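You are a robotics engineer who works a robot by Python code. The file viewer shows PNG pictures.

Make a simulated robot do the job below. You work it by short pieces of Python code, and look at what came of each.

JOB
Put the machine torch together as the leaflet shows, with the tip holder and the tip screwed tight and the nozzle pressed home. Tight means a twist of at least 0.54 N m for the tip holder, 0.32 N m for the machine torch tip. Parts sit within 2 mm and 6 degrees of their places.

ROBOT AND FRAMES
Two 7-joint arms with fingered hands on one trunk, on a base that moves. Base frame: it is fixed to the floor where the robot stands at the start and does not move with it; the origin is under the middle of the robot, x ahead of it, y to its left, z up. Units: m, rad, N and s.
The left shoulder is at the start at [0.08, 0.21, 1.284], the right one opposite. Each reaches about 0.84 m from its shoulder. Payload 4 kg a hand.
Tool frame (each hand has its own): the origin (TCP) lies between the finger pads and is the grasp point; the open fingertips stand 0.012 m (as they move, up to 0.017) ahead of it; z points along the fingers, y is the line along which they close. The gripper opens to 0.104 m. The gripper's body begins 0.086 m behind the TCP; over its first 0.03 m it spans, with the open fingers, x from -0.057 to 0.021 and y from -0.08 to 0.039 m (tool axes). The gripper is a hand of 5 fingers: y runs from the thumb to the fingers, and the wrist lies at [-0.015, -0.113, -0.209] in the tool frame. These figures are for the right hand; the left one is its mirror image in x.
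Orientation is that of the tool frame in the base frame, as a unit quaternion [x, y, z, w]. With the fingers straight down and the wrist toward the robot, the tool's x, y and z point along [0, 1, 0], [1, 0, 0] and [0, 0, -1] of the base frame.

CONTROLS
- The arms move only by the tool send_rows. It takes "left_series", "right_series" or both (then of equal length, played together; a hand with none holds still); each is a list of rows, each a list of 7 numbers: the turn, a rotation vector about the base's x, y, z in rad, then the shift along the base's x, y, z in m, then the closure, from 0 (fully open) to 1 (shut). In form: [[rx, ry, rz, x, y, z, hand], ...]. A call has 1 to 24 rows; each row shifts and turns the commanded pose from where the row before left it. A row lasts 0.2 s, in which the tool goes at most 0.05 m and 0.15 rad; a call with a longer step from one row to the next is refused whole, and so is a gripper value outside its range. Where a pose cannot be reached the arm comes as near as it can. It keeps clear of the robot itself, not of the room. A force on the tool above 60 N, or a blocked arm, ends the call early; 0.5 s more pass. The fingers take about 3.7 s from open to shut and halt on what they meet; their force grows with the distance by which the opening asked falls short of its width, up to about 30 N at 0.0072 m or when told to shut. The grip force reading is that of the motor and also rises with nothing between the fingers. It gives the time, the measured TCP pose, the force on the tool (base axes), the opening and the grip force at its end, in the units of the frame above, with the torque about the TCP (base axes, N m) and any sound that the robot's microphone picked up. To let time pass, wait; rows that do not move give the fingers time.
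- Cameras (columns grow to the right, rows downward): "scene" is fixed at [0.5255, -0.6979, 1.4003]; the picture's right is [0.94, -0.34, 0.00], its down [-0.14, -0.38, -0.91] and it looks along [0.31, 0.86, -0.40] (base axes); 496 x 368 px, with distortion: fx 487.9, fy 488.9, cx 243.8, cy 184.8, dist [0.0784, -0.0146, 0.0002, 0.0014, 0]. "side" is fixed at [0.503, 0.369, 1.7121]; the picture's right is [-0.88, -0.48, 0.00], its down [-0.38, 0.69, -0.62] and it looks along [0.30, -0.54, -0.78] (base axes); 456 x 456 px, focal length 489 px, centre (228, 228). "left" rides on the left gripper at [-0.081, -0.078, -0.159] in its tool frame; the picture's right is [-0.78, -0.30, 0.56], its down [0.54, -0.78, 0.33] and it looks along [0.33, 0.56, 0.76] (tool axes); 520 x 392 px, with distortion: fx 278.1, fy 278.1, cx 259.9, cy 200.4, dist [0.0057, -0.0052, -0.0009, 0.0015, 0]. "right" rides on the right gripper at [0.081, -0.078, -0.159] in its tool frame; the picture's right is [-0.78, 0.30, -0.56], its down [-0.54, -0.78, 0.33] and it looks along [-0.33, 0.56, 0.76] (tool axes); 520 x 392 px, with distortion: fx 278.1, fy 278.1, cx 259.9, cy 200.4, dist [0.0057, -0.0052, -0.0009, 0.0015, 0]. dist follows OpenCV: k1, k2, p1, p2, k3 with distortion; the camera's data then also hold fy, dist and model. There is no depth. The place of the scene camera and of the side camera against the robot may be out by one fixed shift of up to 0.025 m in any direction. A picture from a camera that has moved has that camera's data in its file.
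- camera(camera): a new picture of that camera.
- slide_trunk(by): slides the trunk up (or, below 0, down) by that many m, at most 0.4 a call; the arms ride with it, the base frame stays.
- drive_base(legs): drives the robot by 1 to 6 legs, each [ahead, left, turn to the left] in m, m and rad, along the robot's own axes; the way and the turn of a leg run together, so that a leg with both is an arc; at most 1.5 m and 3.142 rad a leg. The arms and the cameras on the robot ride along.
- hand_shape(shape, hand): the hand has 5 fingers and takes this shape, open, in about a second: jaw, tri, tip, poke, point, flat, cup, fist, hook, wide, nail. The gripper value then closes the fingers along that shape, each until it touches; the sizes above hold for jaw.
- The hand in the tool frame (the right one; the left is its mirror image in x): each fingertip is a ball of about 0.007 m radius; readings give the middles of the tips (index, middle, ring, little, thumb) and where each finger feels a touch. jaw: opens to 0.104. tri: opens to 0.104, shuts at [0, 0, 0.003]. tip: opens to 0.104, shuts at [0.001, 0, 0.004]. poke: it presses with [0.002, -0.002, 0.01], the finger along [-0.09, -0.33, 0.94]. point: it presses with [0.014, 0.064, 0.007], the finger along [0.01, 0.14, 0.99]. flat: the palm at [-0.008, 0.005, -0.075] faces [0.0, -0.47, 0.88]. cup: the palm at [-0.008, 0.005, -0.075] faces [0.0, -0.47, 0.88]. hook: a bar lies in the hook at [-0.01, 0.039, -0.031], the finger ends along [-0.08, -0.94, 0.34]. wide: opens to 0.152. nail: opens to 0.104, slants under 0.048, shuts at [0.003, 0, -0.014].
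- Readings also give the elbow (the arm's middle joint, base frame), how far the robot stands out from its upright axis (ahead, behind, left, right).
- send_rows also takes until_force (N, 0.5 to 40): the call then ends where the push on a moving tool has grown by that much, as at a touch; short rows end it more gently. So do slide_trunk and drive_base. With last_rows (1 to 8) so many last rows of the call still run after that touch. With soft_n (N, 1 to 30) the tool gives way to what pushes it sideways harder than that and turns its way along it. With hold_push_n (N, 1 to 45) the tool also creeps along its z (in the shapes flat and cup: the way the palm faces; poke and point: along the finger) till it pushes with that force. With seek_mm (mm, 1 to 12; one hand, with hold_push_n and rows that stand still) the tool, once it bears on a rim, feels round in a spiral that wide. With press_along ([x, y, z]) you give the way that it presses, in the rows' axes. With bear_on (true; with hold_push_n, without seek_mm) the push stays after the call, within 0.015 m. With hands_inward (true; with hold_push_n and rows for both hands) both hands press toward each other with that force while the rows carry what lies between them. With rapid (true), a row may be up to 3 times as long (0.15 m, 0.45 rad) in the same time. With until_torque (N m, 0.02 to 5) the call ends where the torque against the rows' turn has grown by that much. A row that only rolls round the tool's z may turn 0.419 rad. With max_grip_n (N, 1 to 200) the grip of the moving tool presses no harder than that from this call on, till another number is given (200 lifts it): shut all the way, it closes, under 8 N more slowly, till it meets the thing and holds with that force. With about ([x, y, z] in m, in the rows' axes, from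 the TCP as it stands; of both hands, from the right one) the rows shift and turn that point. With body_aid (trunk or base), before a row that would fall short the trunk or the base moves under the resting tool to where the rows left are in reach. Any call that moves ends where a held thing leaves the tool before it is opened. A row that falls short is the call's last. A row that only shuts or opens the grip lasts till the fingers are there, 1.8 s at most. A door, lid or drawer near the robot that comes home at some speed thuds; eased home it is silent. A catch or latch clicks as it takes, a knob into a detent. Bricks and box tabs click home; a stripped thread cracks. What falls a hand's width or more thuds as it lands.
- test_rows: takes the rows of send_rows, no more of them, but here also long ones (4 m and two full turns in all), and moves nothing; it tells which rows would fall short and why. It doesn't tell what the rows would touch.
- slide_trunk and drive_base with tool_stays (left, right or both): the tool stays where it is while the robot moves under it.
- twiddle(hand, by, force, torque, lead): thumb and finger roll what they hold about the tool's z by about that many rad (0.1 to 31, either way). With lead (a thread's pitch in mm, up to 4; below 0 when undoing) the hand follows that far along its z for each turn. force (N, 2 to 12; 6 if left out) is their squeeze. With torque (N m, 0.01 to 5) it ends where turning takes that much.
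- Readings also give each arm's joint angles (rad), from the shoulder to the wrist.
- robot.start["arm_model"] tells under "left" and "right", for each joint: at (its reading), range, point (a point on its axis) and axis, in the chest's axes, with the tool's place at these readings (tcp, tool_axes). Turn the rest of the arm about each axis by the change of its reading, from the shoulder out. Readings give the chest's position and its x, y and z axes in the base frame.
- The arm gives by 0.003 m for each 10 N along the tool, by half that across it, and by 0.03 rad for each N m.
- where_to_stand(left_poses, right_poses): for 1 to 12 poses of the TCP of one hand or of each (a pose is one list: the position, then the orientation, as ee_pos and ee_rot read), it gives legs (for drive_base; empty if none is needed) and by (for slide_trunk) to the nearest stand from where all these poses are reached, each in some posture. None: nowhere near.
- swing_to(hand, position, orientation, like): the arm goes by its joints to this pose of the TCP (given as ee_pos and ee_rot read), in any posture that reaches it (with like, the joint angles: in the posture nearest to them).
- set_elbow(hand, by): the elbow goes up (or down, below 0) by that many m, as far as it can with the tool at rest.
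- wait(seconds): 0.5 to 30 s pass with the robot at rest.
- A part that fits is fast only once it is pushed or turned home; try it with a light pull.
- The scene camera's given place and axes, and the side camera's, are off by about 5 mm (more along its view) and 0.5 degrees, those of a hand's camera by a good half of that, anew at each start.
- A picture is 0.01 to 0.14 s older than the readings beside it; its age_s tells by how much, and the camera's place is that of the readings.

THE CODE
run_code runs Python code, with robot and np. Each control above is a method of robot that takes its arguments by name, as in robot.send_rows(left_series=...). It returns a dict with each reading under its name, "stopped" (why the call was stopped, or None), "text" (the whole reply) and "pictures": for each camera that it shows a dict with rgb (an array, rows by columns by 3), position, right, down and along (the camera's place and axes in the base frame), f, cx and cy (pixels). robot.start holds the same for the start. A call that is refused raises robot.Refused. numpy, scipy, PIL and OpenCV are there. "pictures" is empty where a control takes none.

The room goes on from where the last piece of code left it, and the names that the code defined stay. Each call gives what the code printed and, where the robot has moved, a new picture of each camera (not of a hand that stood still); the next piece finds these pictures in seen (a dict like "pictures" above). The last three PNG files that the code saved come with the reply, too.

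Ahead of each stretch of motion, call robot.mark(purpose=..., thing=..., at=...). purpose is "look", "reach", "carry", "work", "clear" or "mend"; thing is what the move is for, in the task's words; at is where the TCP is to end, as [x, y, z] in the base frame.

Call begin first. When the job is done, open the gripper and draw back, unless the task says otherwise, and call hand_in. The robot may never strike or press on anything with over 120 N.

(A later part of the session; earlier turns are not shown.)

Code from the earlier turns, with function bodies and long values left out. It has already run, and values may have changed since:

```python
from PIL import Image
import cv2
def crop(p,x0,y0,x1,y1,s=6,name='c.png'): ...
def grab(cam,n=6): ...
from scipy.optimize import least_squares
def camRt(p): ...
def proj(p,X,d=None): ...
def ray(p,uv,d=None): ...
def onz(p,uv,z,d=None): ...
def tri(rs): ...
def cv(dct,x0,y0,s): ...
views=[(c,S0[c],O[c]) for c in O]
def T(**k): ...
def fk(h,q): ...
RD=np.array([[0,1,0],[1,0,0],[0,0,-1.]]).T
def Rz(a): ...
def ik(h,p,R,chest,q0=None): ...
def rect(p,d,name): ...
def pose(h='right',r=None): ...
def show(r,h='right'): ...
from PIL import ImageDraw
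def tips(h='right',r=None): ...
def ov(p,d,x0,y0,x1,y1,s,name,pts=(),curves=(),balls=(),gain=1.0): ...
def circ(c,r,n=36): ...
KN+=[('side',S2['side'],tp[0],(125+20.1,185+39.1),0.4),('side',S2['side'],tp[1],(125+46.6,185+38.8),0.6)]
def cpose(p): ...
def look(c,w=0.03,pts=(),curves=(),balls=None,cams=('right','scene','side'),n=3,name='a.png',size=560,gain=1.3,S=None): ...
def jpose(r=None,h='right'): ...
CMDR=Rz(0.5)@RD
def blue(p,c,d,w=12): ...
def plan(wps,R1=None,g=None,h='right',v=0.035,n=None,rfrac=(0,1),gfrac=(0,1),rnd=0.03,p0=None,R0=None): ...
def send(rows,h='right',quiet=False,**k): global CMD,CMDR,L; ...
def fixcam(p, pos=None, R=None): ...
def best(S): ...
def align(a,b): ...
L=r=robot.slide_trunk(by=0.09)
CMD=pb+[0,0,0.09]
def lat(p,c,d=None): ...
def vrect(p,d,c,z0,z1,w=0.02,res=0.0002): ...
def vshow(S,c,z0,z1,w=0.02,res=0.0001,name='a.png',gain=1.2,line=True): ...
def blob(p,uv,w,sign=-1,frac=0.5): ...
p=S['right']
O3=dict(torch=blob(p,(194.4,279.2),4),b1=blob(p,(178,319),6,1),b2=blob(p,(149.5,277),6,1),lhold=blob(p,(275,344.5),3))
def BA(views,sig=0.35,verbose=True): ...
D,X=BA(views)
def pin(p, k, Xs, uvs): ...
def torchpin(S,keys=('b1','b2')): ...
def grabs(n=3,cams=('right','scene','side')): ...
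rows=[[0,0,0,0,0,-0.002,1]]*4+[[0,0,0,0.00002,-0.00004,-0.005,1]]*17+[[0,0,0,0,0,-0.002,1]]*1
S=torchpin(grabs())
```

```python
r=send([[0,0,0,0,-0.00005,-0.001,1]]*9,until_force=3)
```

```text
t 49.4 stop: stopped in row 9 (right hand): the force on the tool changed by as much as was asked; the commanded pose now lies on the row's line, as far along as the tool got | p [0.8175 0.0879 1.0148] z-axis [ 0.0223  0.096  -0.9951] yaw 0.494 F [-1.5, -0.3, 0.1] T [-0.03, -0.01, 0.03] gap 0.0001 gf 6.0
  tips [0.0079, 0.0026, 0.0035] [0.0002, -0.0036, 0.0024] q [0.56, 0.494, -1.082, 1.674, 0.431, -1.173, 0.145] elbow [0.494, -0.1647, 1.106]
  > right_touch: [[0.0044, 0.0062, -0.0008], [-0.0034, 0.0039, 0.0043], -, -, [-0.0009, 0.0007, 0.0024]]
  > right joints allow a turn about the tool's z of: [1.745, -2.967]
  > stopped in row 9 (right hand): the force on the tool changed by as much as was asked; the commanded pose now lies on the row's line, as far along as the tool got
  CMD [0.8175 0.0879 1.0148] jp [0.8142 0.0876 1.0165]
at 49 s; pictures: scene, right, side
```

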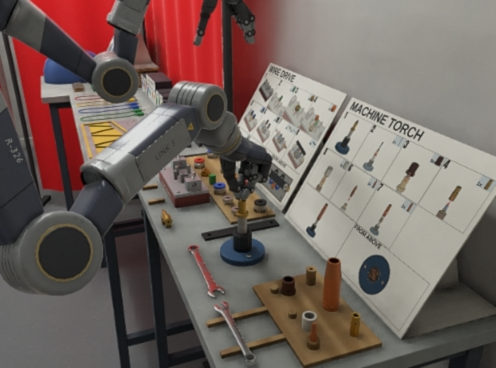

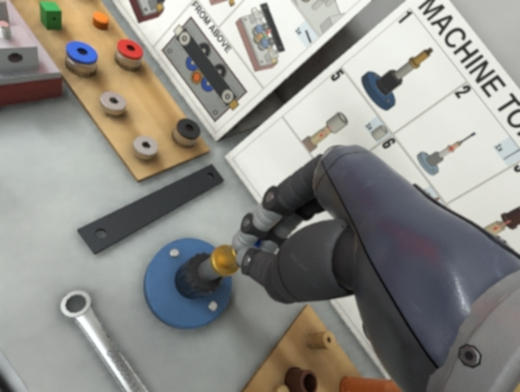

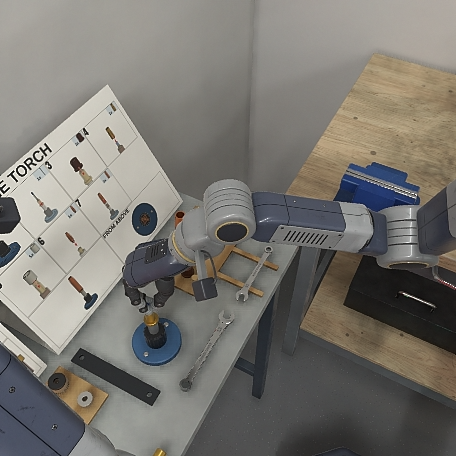

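```python
robot.mark(purpose='clear',thing='liner',at=(CMD+[0,0,0.03]).tolist())
r=send([[0,0,0,0,0,0,0.72]]+[w[:6]+[0.72-0.04*(i+1)] for i,w in enumerate(plan([CMD+[0,0,0.03]],Rz(0.5)@RD,n=4))])
S=torchpin(grabs())
vshow(S,X['torch'],0.96,1.05,w=0.02,res=0.0001); print(best(S)[0]); S4=S
```

```text
t 52.2 stop: None | p [0.8178 0.089  1.0454] z-axis [-0.0024  0.0038 -1.    ] yaw 0.503 F [1.1, 1.4, 0.4] T [0.02, -0.01, 0.01] gap 0.0454 gf 0.0
  tips [0.0086, 0.0298, 0.0033] [0.0004, -0.0315, 0.0023] q [0.459, 0.62, -1.049, 1.693, 0.433, -1.335, 0.229] elbow [0.53, -0.1691, 1.1232]
  > right joints allow a turn about the tool's z of: [1.396, -3.142]
  CMD [0.8175 0.0879 1.0448] jp [0.8155 0.0887 1.0464]
pin shift [ 0.0011 -0.0003  0.0005]
right lateral [-0.2586 -0.966 ] centre px 200
scene lateral [ 0.9409 -0.3387] centre px 600
side lateral [-0.6773 -0.7357] centre px 1000
[0.8184 0.0879 1.0449]
at 52 s; pictures: scene, right, side, a.png
```

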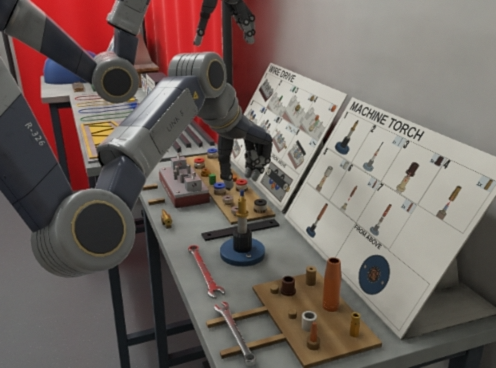

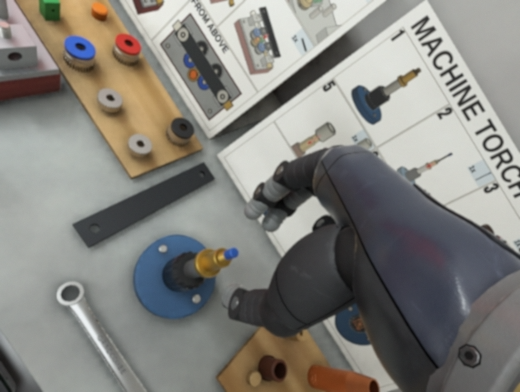

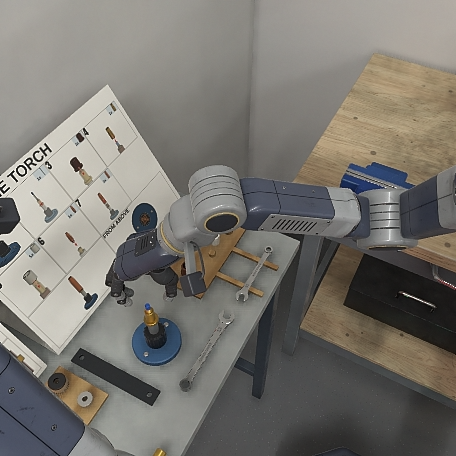

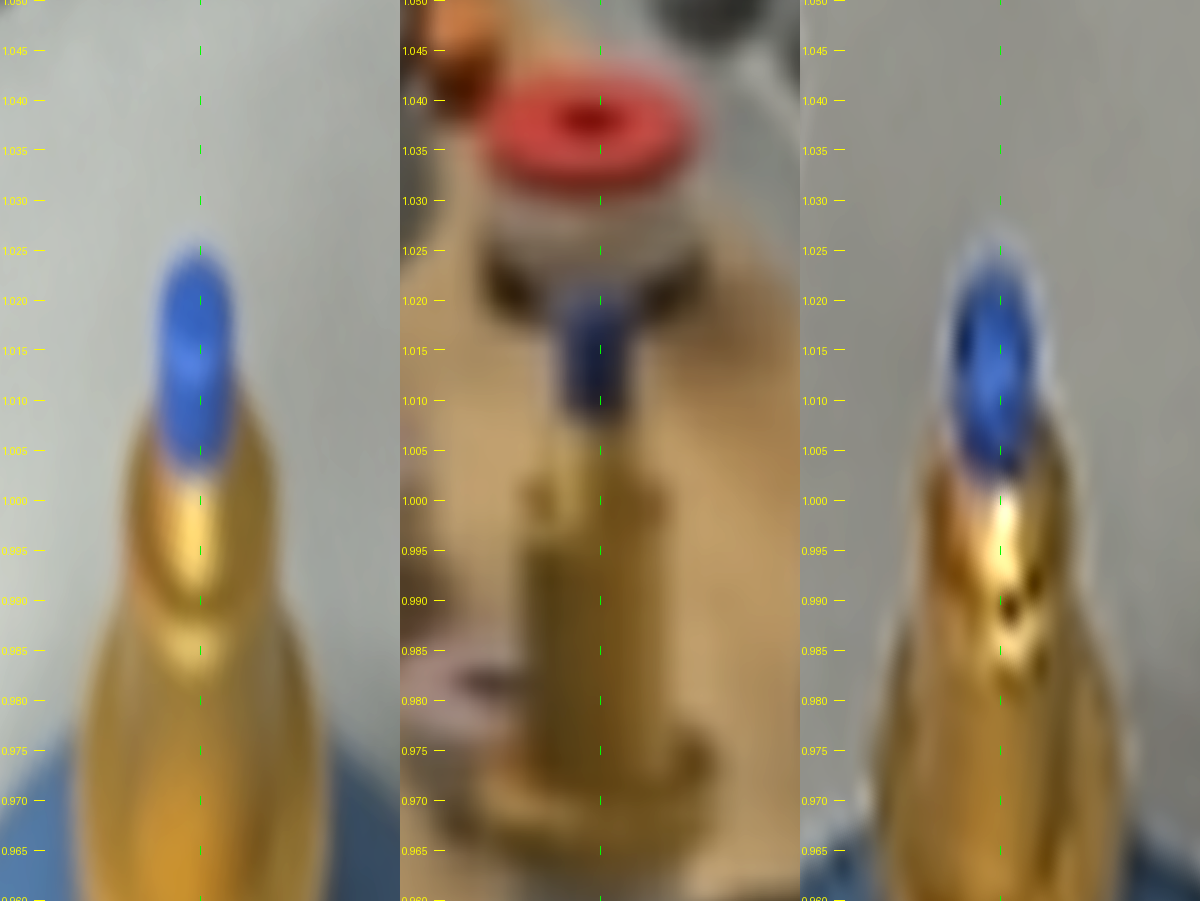

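```python
tgt=np.r_[X['ins'][:2],0.935]
robot.mark(purpose='reach',thing='insulator',at=[*X['ins'][:2].tolist(),0.911])
r=send(plan([np.r_[tgt[:2],1.04],tgt],Rz(0.9)@RD,g=0.64,rfrac=(0,0.7),rnd=0.06))
S=grabs(); pb,Rb=best(S); print(pb)
ov(S['right'],D['right'],60,130,340,392,5,'a.png',X.values())
S=look(X['ins']+[0,0,0.02],w=0.07,S=S,balls=[],name='b.png')
```

```text
t 54.7 stop: None | p [ 0.8489 -0.0606  0.935 ] z-axis [ 0.0001  0.0063 -1.    ] yaw 0.905 F [0.3, 1.3, -0.1] T [0.0, 0.0, 0.02] gap 0.0381 gf 0.0
  tips [0.0092, 0.0267, 0.0038] [0.0006, -0.0271, 0.0029] q [0.803, 0.609, -1.021, 1.244, 0.993, -1.138, -0.874] elbow [0.4915, -0.2079, 1.1215]
  > right joints allow a turn about the tool's z of: [3.491, -1.396]
  CMD [ 0.8485 -0.0621  0.935 ] jp [ 0.845  -0.061   0.9374]
[ 0.8483 -0.062   0.9352]
right x0,y0,s 152 148 2 offset 0
scene x0,y0,s 247 227 6 offset 560
side x0,y0,s 150 223 7 offset 1120
at 55 s; pictures: scene, right, side, a.png, b.png
```

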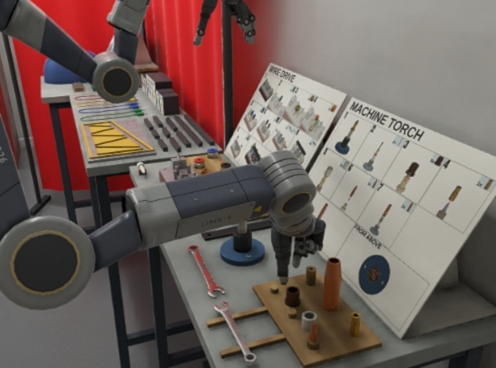

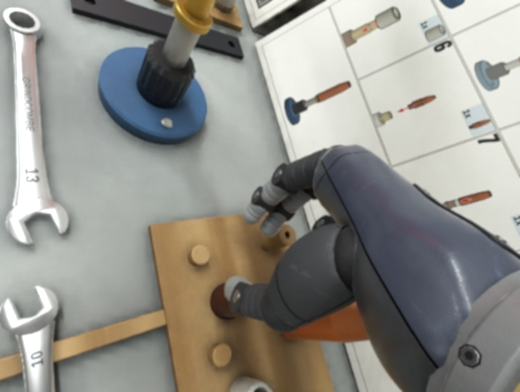

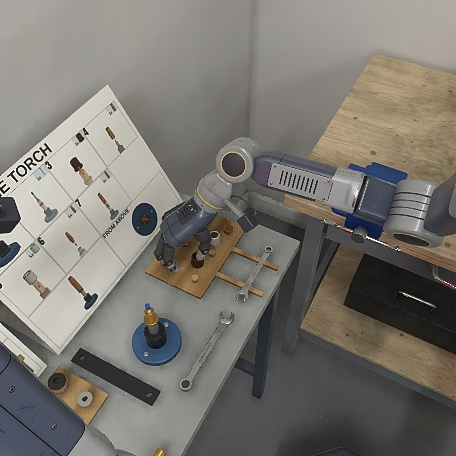

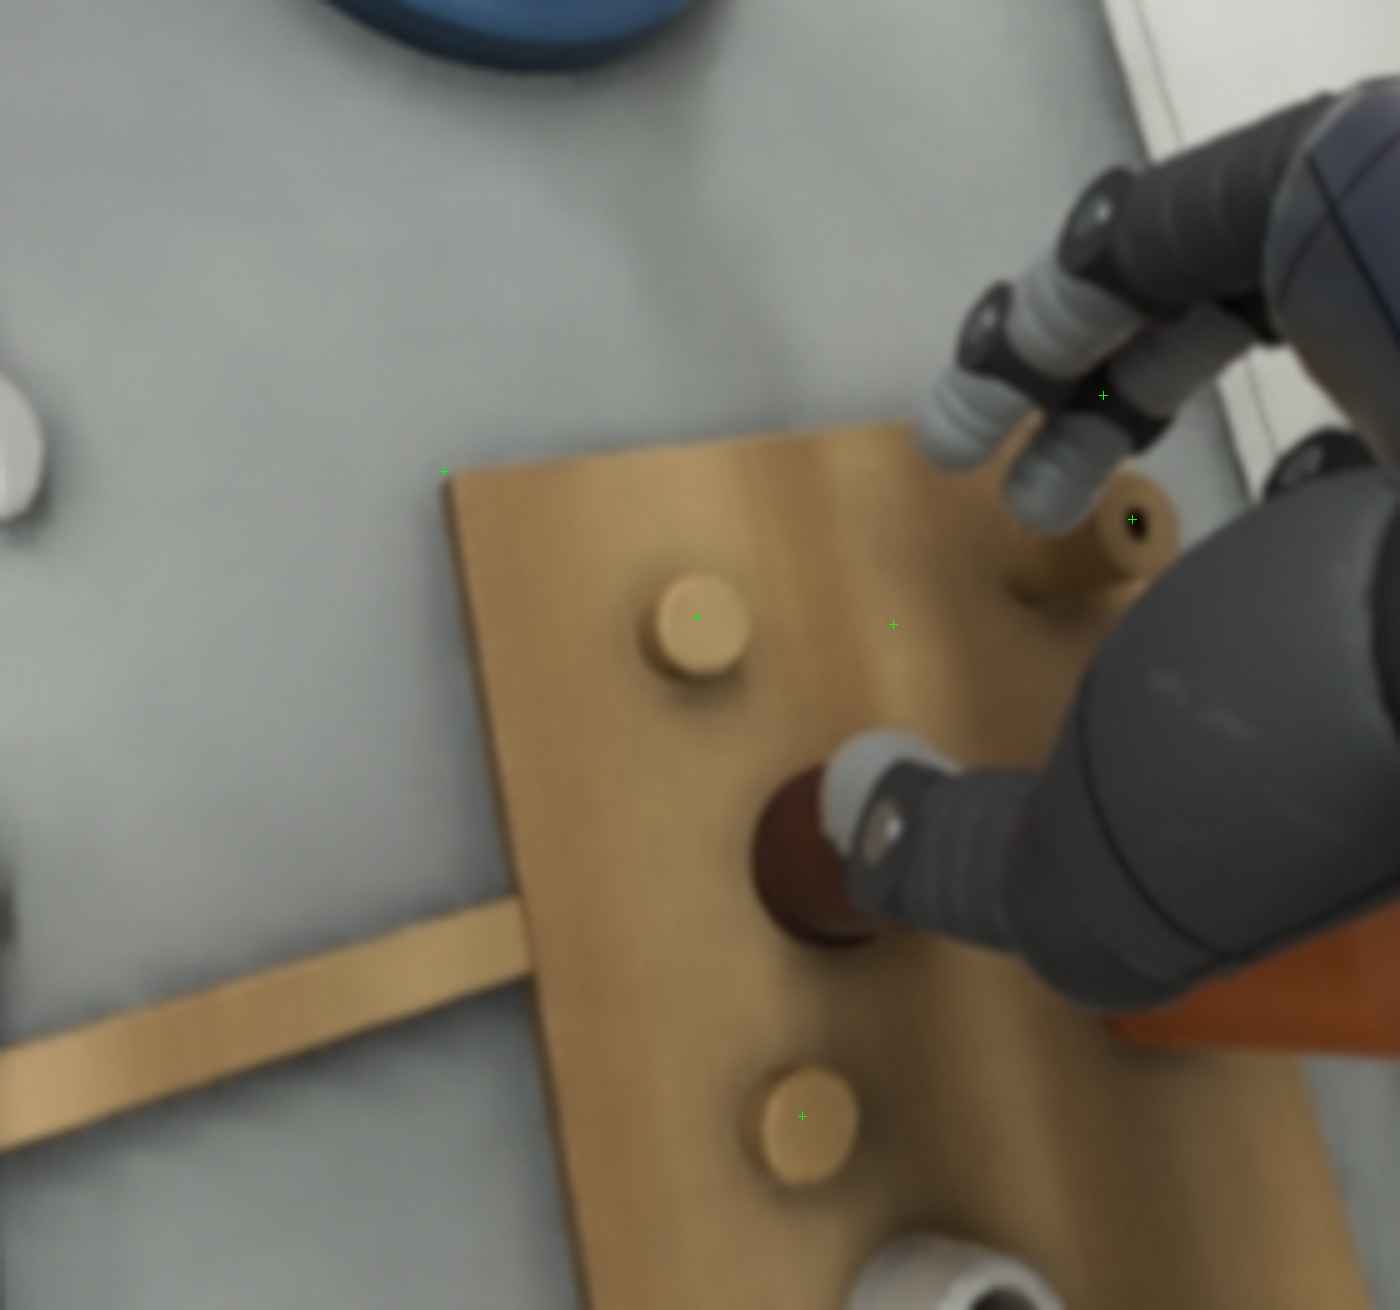

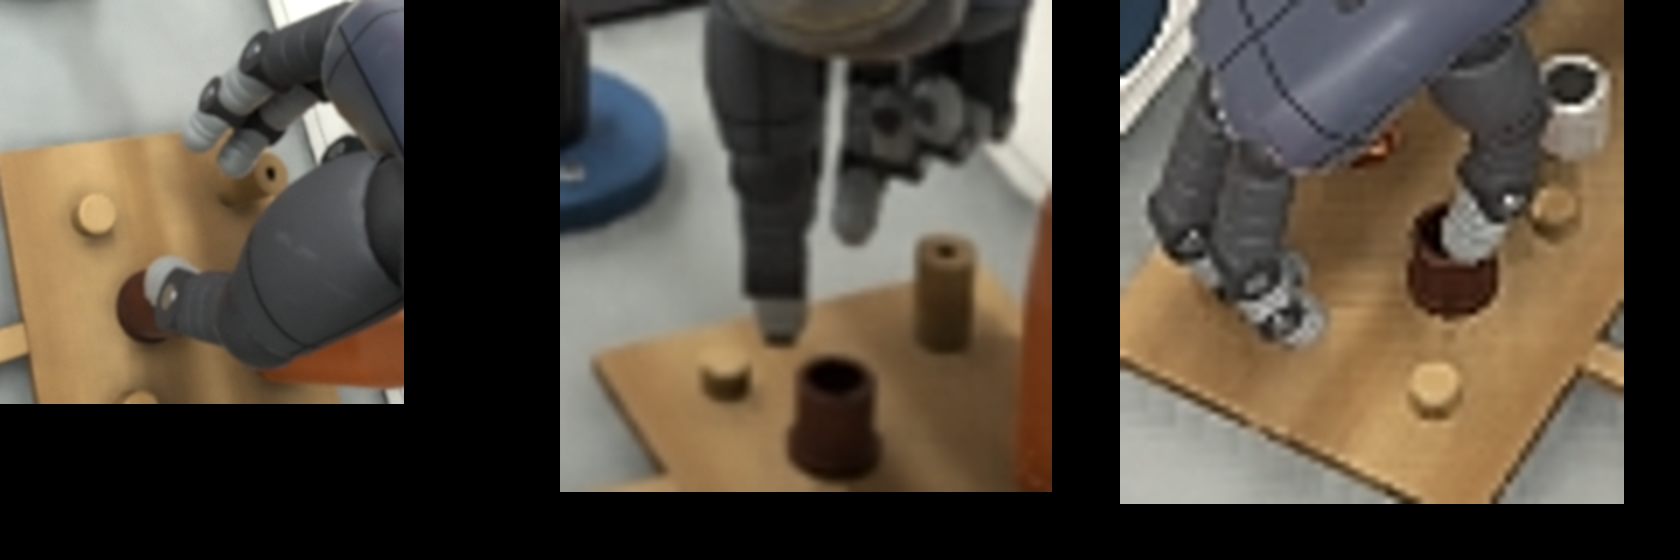

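```python
S5=S
print(L['text'])
L=r=robot.wait(seconds=1.0)
S=grabs()
W=Image.new('RGB',(1800,560))
for i,p in enumerate([S4['scene'],S5['scene'],S['scene']]): W.paste(Image.fromarray(p['rgb']).crop((250,245,370,357)).resize((600,560),Image.BICUBIC),(600*i,0))
W.save('a.png')
W=Image.new('RGB',(1400,700))
for i,p in enumerate([S5['right'],S['right']]): W.paste(Image.fromarray(p['rgb']).crop((180,240,280,340)).resize((700,700),Image.BICUBIC),(700*i,0))
W.save('b.png')
print(onz(S['scene'],(247+(833-560)/6,227+377/6),0.9147,D['scene']))
```

```text
t: 54.7
left_ee_pos: [0.8706, 0.3336, 1.2603]
left_ee_rot: [0.709, 0.706, -0.001, 0.0]
left_ft_force: [-0.5, 0.4, 0.5]
left_torque: [0.0, -0.01, 0.02]
left_finger_gap: 0.1035
left_finger_force: 0.0
left_shape: jaw
left_fingertips: [[-0.0055, 0.0579, 0.0028], [0.0114, 0.0592, 0.0043], [0.028, 0.0596, -0.0004], [0.0434, 0.0574, -0.0194], [0.0003, -0.0594, 0.0027]]
left_joint angles: [0.068, 1.0, -0.051, 1.662, 0.065, -2.014, 0.019]
left_elbow: [0.6325, 0.3563, 1.1988]
right_ee_pos: [0.8489, -0.0606, 0.935]
right_ee_rot: [0.327, 0.945, 0.003, -0.001]
right_ft_force: [0.3, 1.3, -0.1]
right_torque: [0.0, 0.0, 0.02]
right_finger_gap: 0.0381
right_finger_force: 0.0
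right_shape: tri
right_fingertips: [[0.0092, 0.0267, 0.0038], [-0.0088, 0.0255, 0.0042], [-0.0249, -0.0064, -0.0555], [-0.036, -0.0091, -0.0608], [0.0006, -0.0271, 0.0029]]
right_joint angles: [0.803, 0.609, -1.021, 1.244, 0.993, -1.138, -0.874]
right_elbow: [0.4915, -0.2079, 1.1215]
right joints allow a turn about the tool's z of: [3.491, -1.396]
trunk travel left (down, up): [-0.749, 0.091]
robot x, y, heading: [0.3093, 0.1316, -0.003]
stands out: [0.636, 0.27, 0.278, 0.406]
chest position: [0.3144, 0.1294, 1.3745]
chest axes: [[1.0, -0.0035, -0.003], [0.0035, 1.0, 0.0002], [0.003, -0.0003, 1.0]]
[ 0.8418 -0.0927  0.9147]
at 56 s; pictures: scene, side, a.png, b.png
```

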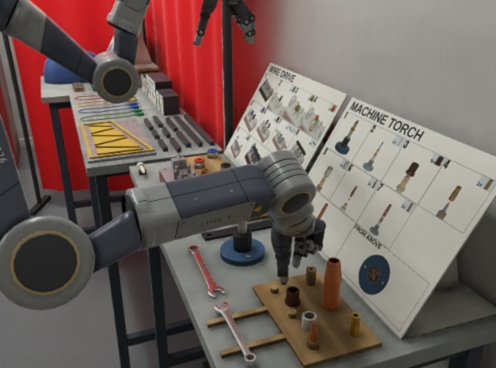

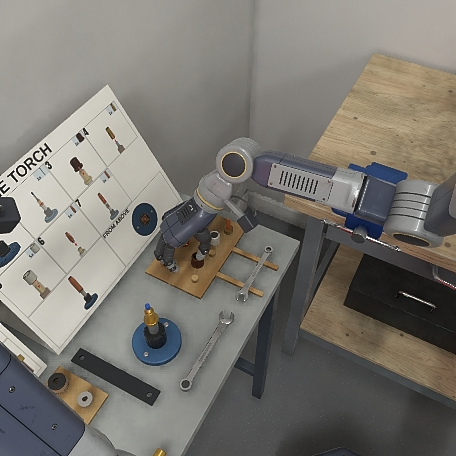

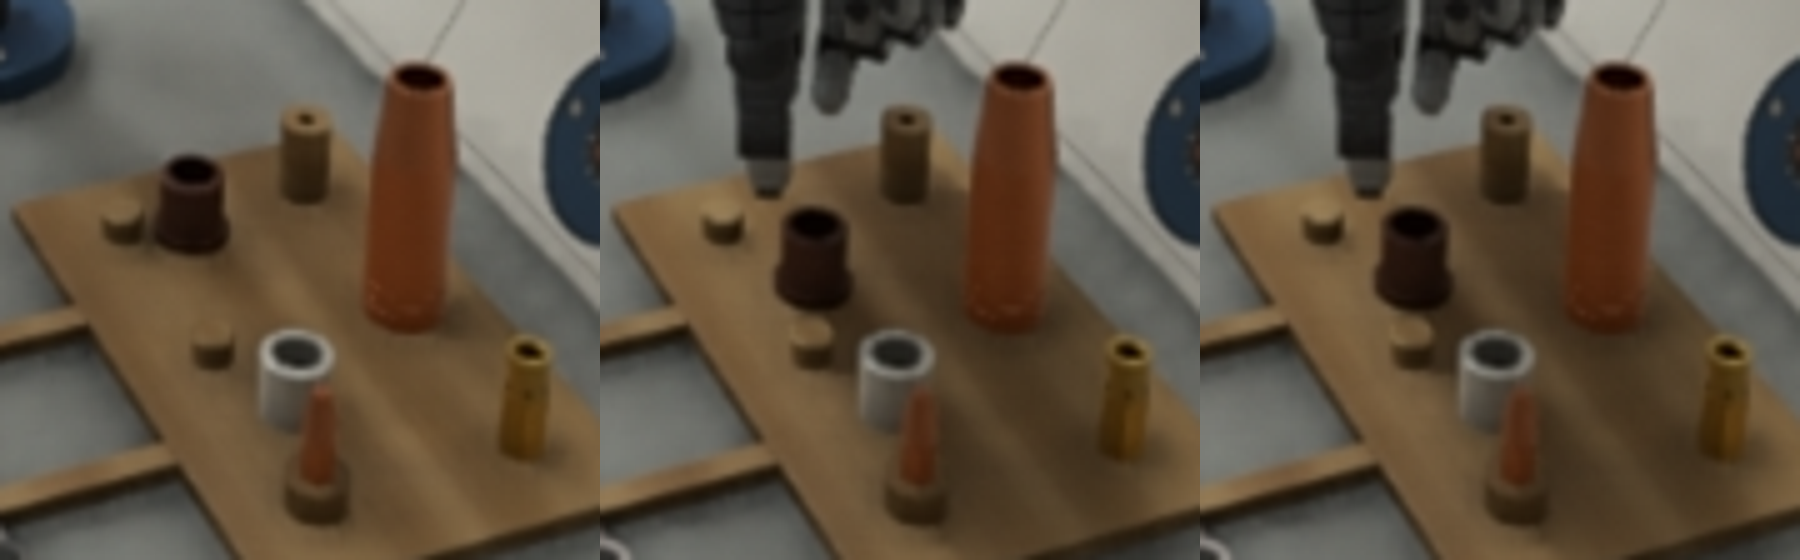

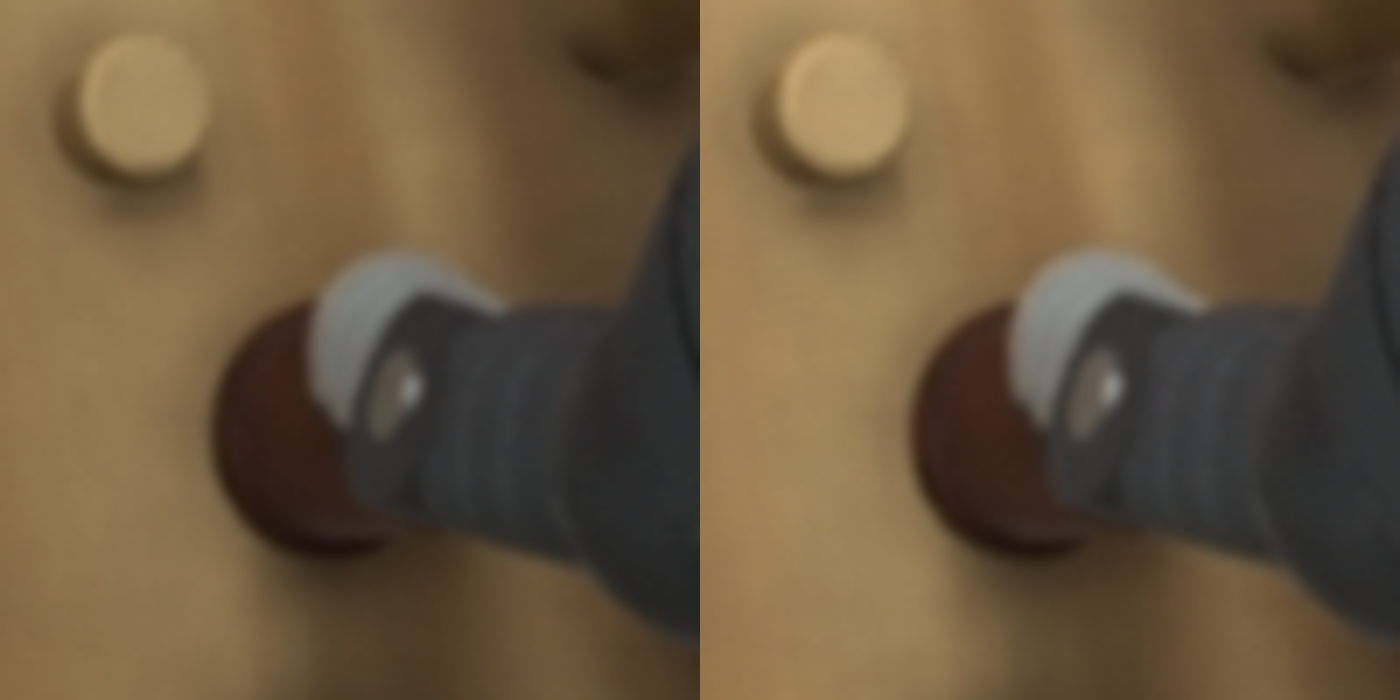

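```python
O5=cv(dict(c1=(450,476),p1=(703,625),p2=(809,1126),lhold=(1137,523)),60,130,5); O5['b1']=blob(S5['right'],(167,122),8,1)
views.append(('right',S5['right'],O5)); D,X=BA(views,verbose=False); print(D,X['torch'],X['th'],X['tip'])
ins=onz(S['scene'],(247+(833-560)/6,227+377/6),X['ins'][2],D['scene']); print(ins)
tgt=np.r_[ins[:2],0.93]
rows=plan([np.r_[ins[:2],0.94],tgt],Rz(1.7)@RD,rfrac=(0,0.75),rnd=0.01)
print(robot.test_rows(right_series=rows+[[0,0,0,0,0,-0.02,0.64]])['text'])
robot.mark(purpose='reach',thing='insulator',at=[*ins[:2].tolist(),0.911])
r=send(rows)
S=grabs(); pb,Rb=best(S); print(pb)
S=look(ins,w=0.05,S=S,balls=[],pts=X.values(),curves=[circ(ins,0.011)])
```

```text
{'scene': array([ 0.0031, -0.0057, -0.0035,  0.01  , -0.0046,  0.0059]), 'side': array([-0.0031,  0.0038,  0.0008, -0.0117, -0.0016,  0.0034]), 'right': array([ 0.0014, -0.003 ,  0.0055,  0.001 ,  0.0019,  0.0033]), 'left': array([ 0.    ,  0.0006,  0.001 ,  0.0005, -0.0016, -0.0009])} [0.8204 0.0901 1.0083] [ 0.8984 -0.1925  0.9245] [ 0.829  -0.1931  0.9296]
[ 0.8421 -0.0929  0.9147]
every row is in reach
right fingertips at the last pose, as now bent (base frame): [[0.83, -0.068, 0.906], [0.848, -0.065, 0.906], [0.868, -0.096, 0.965], [0.879, -0.097, 0.971], [0.846, -0.119, 0.907]]
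t 58.8 stop: None | p [ 0.8415 -0.0929  0.9276] z-axis [-0.0023  0.0039 -1.    ] yaw 1.699 F [-0.6, -0.6, -0.1] T [0.03, 0.03, -0.02] gap 0.0381 gf 0.2
  tips [0.0092, 0.0267, 0.0038] [0.0002, -0.0264, 0.0029] q [0.586, 0.904, -1.002, 0.724, 1.388, -1.494, -1.773] elbow [0.5702, -0.2201, 1.1801]
  > right joints allow a turn about the tool's z of: [4.363, -0.698]
  CMD [ 0.8421 -0.0929  0.93  ] jp [ 0.8386 -0.0923  0.9321]
[ 0.8421 -0.0937  0.929 ]
right x0,y0,s 172 183 4 offset 0
scene x0,y0,s 262 259 9 offset 560
side x0,y0,s 173 230 11 offset 1120
at 59 s; pictures: scene, right, side, a.png
```

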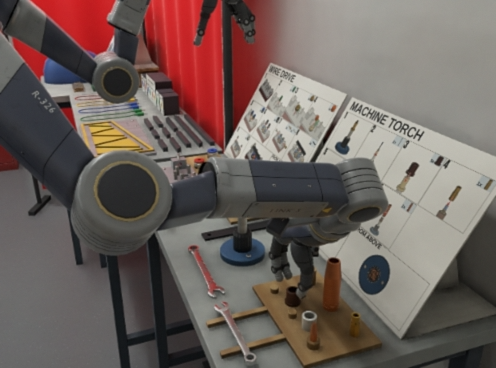

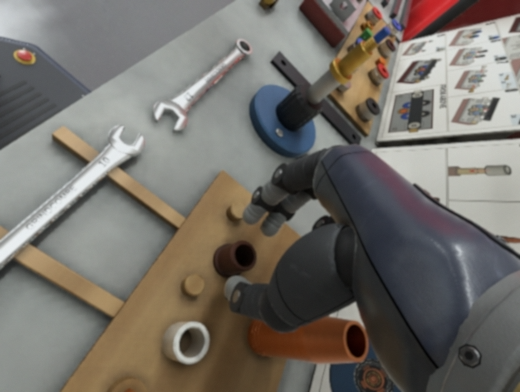

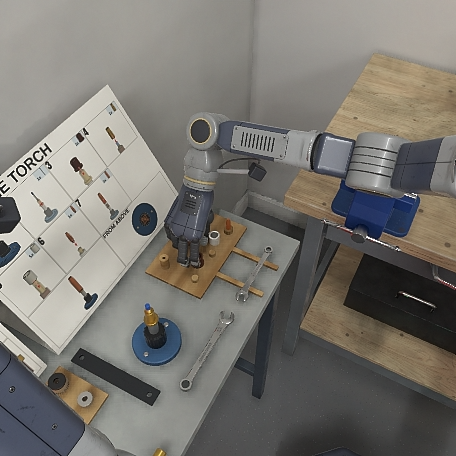

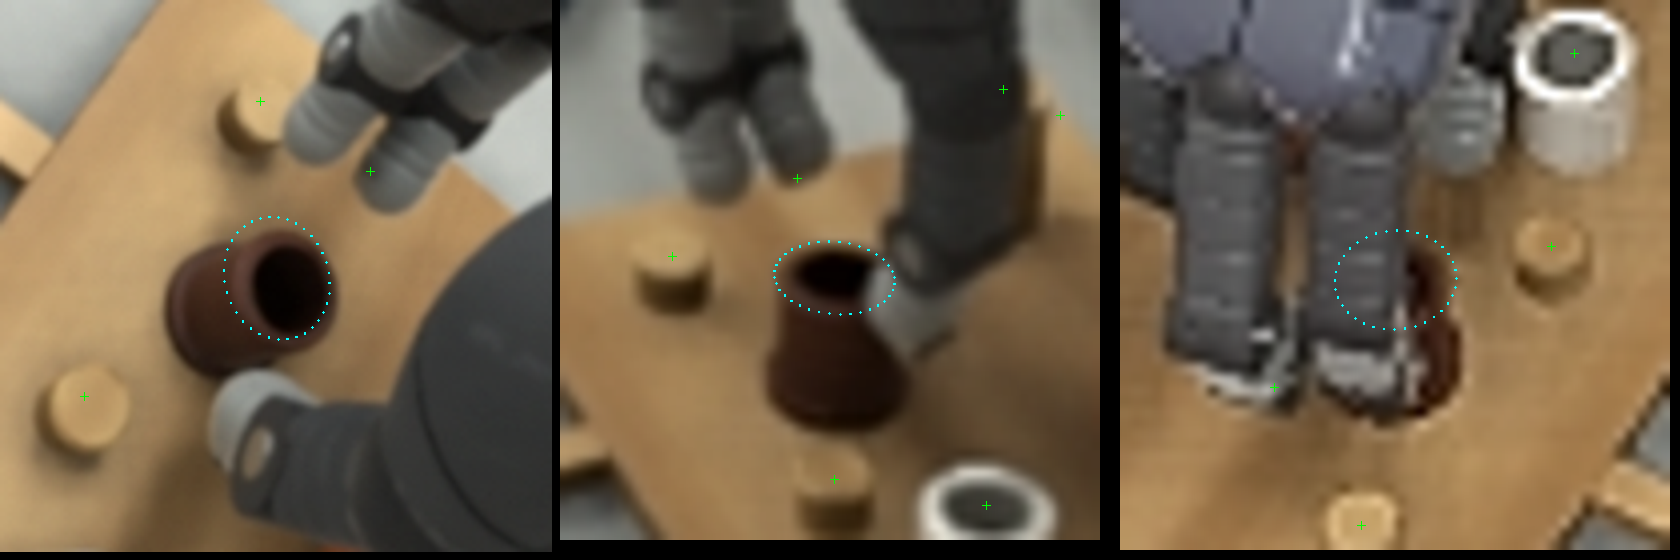

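```python
S6=S; L6=L
p=fixcam(S['right'],(pb*3+CMD)/4); print(cpose(S['right'])[0])
ov(p,D['right'],140,100,380,380,5,'a.png',X.values())
ov(p,D['right'],240,10,400,160,8,'b.png',list(X.values())+[X['torch']+[0,0,0.0055]])
```

```text
[ 0.843  -0.0937  0.9292]
at 59 s; pictures: a.png, b.png
```

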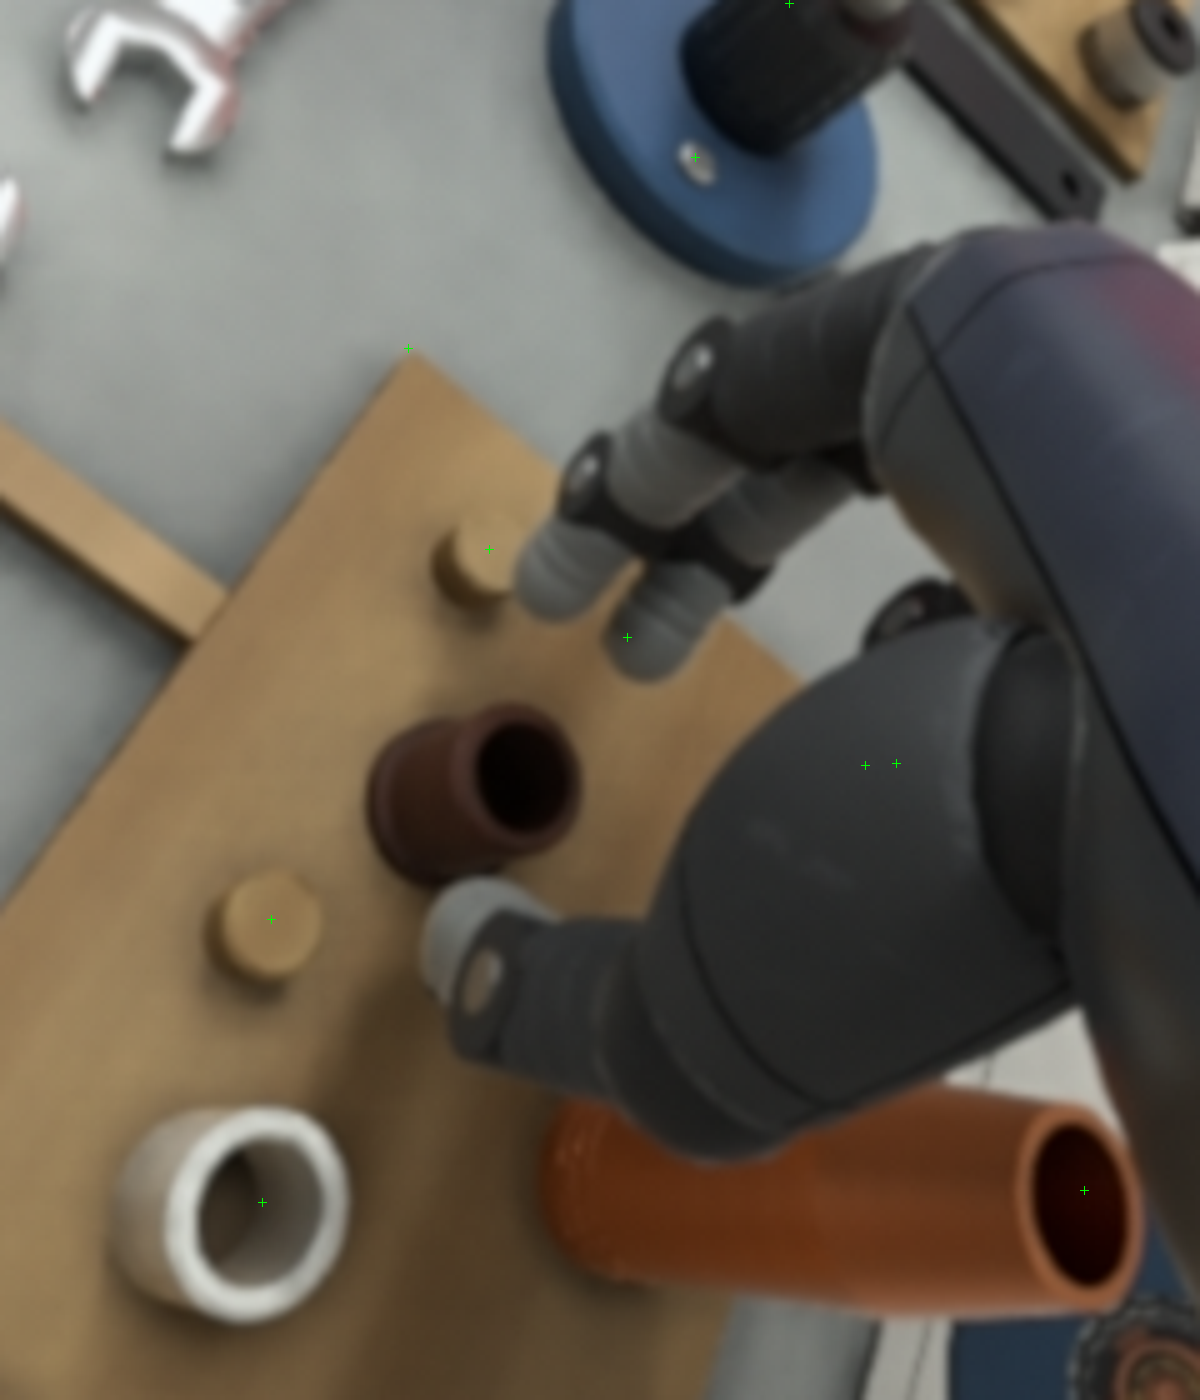

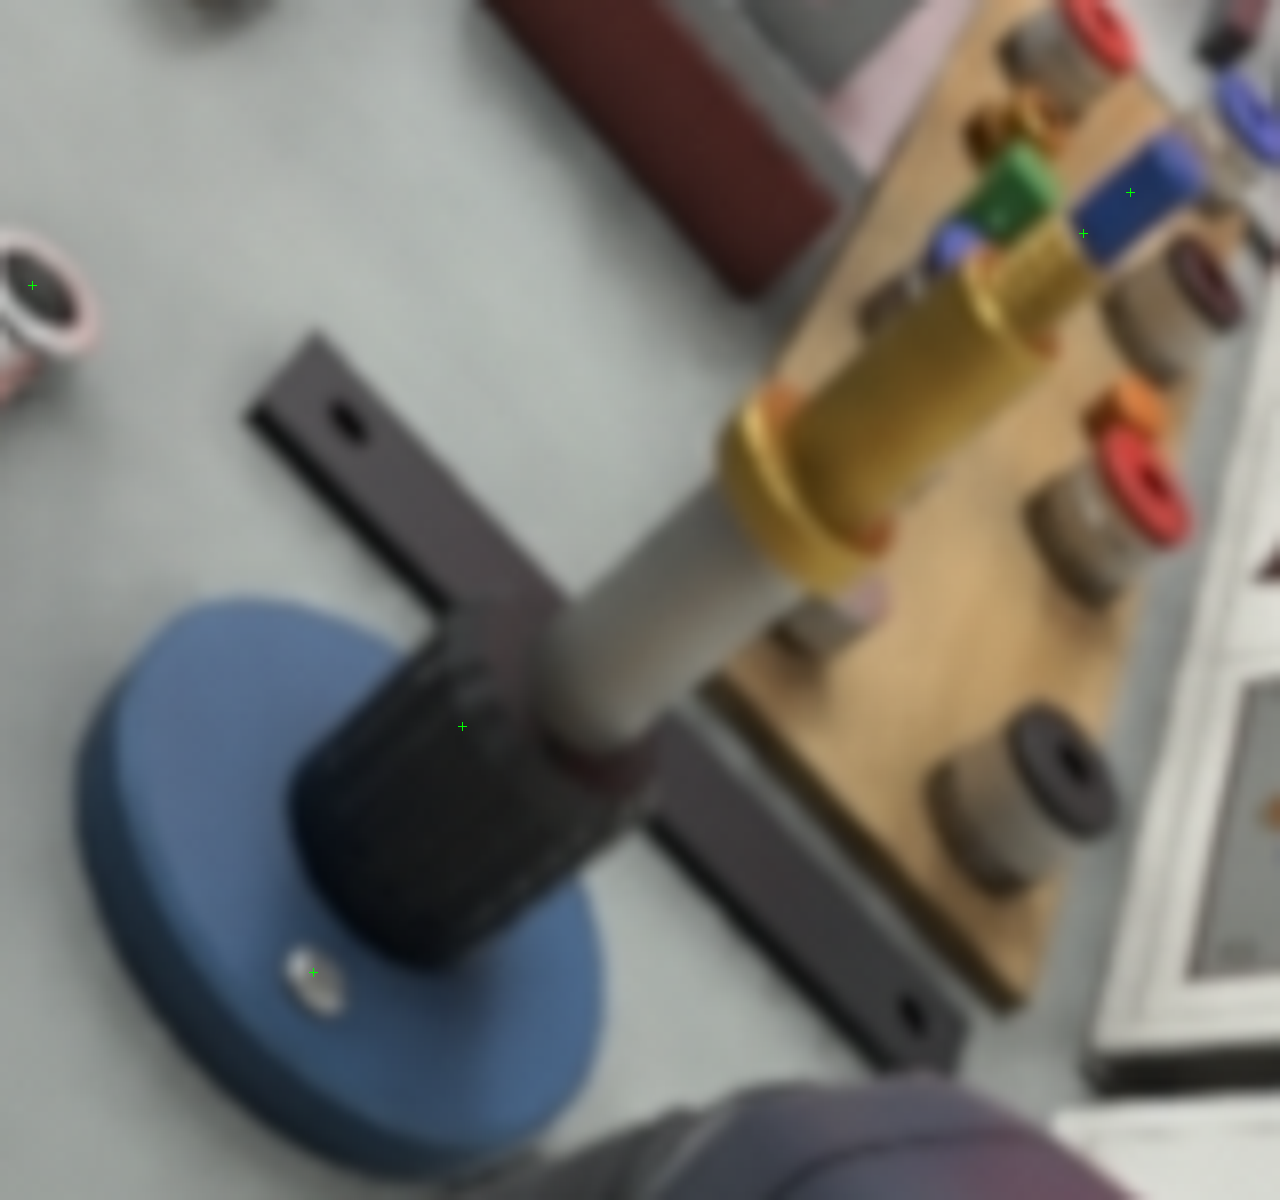

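```python
O6=cv(dict(c1=(410,346),p2=(271,925),dif=(259,1213),noz=(1081,1205),ins2=(522,778)),140,100,5); O6.update(cv(dict(b1=(317,980),torch=(1088,240),lring=(41,287)),240,10,8))
views.append(('right',p,O6)); views[0][2]['ins2']=(247+(833-560)/6,227+377/6)
D,X=BA(views)
tgt=X['ins2']-CMDR@[0,0.0012,0]; tgt[2]=0.9105
tgt-= (pb-CMD)*0.5
r=send(plan([tgt],n=5),until_force=3)
if not r['stopped']:
    r=send([[0,0,0,0,0,0,1.0]]*4,max_grip_n=9); print(r['right_fingertips'])
S=look(X['ins2'],w=0.04,balls=[],curves=[circ(X['ins2'],0.011)])
```

```text
scene [ 0.0012 -0.0047 -0.0051  0.0112 -0.0031  0.0064]
side [-0.0028  0.0027  0.0013 -0.0128 -0.0019  0.004 ]
right [ 0.0021 -0.0014  0.0057  0.0014  0.0015  0.0036]
left [-0.0003  0.0002  0.      0.0001 -0.0018 -0.0005]
[[ 0.     -0.0007 -0.      0.0003 -0.0001  0.0005]
 [-0.      0.      0.      0.     -0.0001 -0.    ]
 [ 0.0004  0.0006  0.0003 -0.0002  0.0003 -0.0009]
 [ 0.0007 -0.0002 -0.0002  0.0006  0.0009  0.0003]
 [-0.0009 -0.0002  0.0001 -0.0001 -0.0008  0.0001]
 [-0.0002  0.0001 -0.0006 -0.0005 -0.0004 -0.    ]
 [-0.0003  0.0004  0.0008 -0.     -0.0006  0.0002]]
b1 [0.8208 0.0572 0.8963] [0.0006 0.0006 0.0009] [0.38, 0.12, 0.27, 0.24, 0.13, 0.22, 0.25, 0.32]
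b2 [0.8196 0.1232 0.8968] [0.0008 0.0007 0.0013] [0.11, 0.04, 0.15, 0.09]
c1 [ 0.7972 -0.0254  0.8874] [0.0006 0.0006 0.0009] [0.65, 0.27, 0.18, 0.44, 0.7, 0.13, 0.15, 0.76]
c2 [ 0.7994 -0.2235  0.8886] [0.0008 0.0007 0.0011] [0.33, 0.15, 0.19, 0.34]
c3 [ 0.9284 -0.2218  0.8882] [0.0008 0.0008 0.0011] [0.6, 0.29, 0.21, 0.23, 0.46]
c4 [ 0.9267 -0.0238  0.8866] [0.0008 0.0006 0.0013] [0.31, 0.19, 0.34, 0.48, 0.23]
dif [ 0.841  -0.1559  0.9112] [0.0006 0.0006 0.0009] [0.11, 0.21, 0.31, 0.23, 0.31, 0.13]
ins [ 0.8488 -0.0623  0.9148] [0.0006 0.0006 0.0009] [0.33, 0.29, 0.55, 0.1, 0.42, 0.1]
ins2 [ 0.8438 -0.0916  0.9136] [0.0008 0.001  0.0016] [0.54, 0.19]
lhead [ 0.8986 -0.0546  0.9896] [0.0006 0.0005 0.0008] [0.14, 0.11, 0.1, 0.14, 0.1]
lhold [ 0.8967 -0.0535  0.9183] [0.0006 0.0006 0.0009] [0.4, 0.27, 1.08, 0.21, 0.13, 0.11, 0.23, 0.23]
lring [0.7319 0.1335 0.8895] [0.0007 0.001  0.001 ] [0.22, 0.09, 0.18]
noz [ 0.8975 -0.1231  0.9773] [0.0006 0.0006 0.0008] [0.17, 0.26, 0.36, 0.06, 0.15, 0.15]
p1 [ 0.8269 -0.0542  0.897 ] [0.0006 0.0006 0.0009] [0.09, 0.15, 0.17, 0.3, 0.23, 0.23, 0.12]
p2 [ 0.828  -0.1239  0.8966] [0.0006 0.0006 0.0009] [0.08, 0.14, 0.35, 0.26, 0.31, 0.24, 0.16, 0.1]
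sring [ 0.7313 -0.1886  0.8937] [0.0007 0.0007 0.0011] [0.08, 0.19, 0.19, 0.17]
th [ 0.8984 -0.1925  0.9243] [0.0007 0.0007 0.0009] [0.03, 0.2, 0.1, 0.11, 0.1]
tip [ 0.8291 -0.1931  0.9295] [0.0007 0.0007 0.001 ] [0.19, 0.17, 0.5, 0.41]
torch [0.8206 0.0902 1.0082] [0.0006 0.0006 0.0008] [0.42, 0.17, 0.16, 0.07, 0.29, 0.14]
t 60.8 stop: None | p [ 0.845  -0.0921  0.9106] z-axis [-0.0023  0.0039 -1.    ] yaw 1.699 F [0.3, -0.1, 0.3] T [-0.02, 0.04, 0.01] gap 0.0381 gf 0.0
  tips [0.0092, 0.0267, 0.0038] [0.0002, -0.0264, 0.0029] q [0.545, 0.902, -0.988, 0.639, 1.389, -1.459, -1.829] elbow [0.5762, -0.213, 1.1828]
  > right joints allow a turn about the tool's z of: [4.189, -0.524]
  CMD [ 0.8439 -0.0924  0.911 ] jp [ 0.842  -0.0917  0.9138]
t 62.9 stop: None | p [ 0.845  -0.0921  0.9105] z-axis [-0.0023  0.0039 -1.    ] yaw 1.699 F [-0.2, -0.9, -0.5] T [0.01, 0.02, 0.01] gap 0.0149 gf 9.3
  tips [0.0086, 0.0116, 0.0039] [0.0011, -0.0174, 0.0029] q [0.545, 0.902, -0.988, 0.639, 1.389, -1.461, -1.829] elbow [0.5762, -0.213, 1.1828]
  > left_mean force: [0.09, 0.08, 0.17]
  > right_mean force: [-0.1, -0.1, 0.02]
  > right_touch: [[0.0065, 0.0079, 0.0038], [-0.0067, 0.0077, 0.0046], -, -, [0.0009, -0.0119, 0.0035]]
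  > right joints allow a turn about the tool's z of: [4.189, -0.524]
  CMD [ 0.8439 -0.0924  0.911 ] jp [ 0.8416 -0.0916  0.9139]
[[0.0086, 0.0116, 0.0039], [-0.0077, 0.0128, 0.0036], [-0.0252, -0.0064, -0.0631], [-0.036, -0.007, -0.0678], [0.0011, -0.0174, 0.0029]]
right x0,y0,s 197 189 4 offset 0
scene x0,y0,s 269 265 11 offset 560
side x0,y0,s 177 235 14 offset 1120
at 63 s; pictures: scene, right, side, a.png
```

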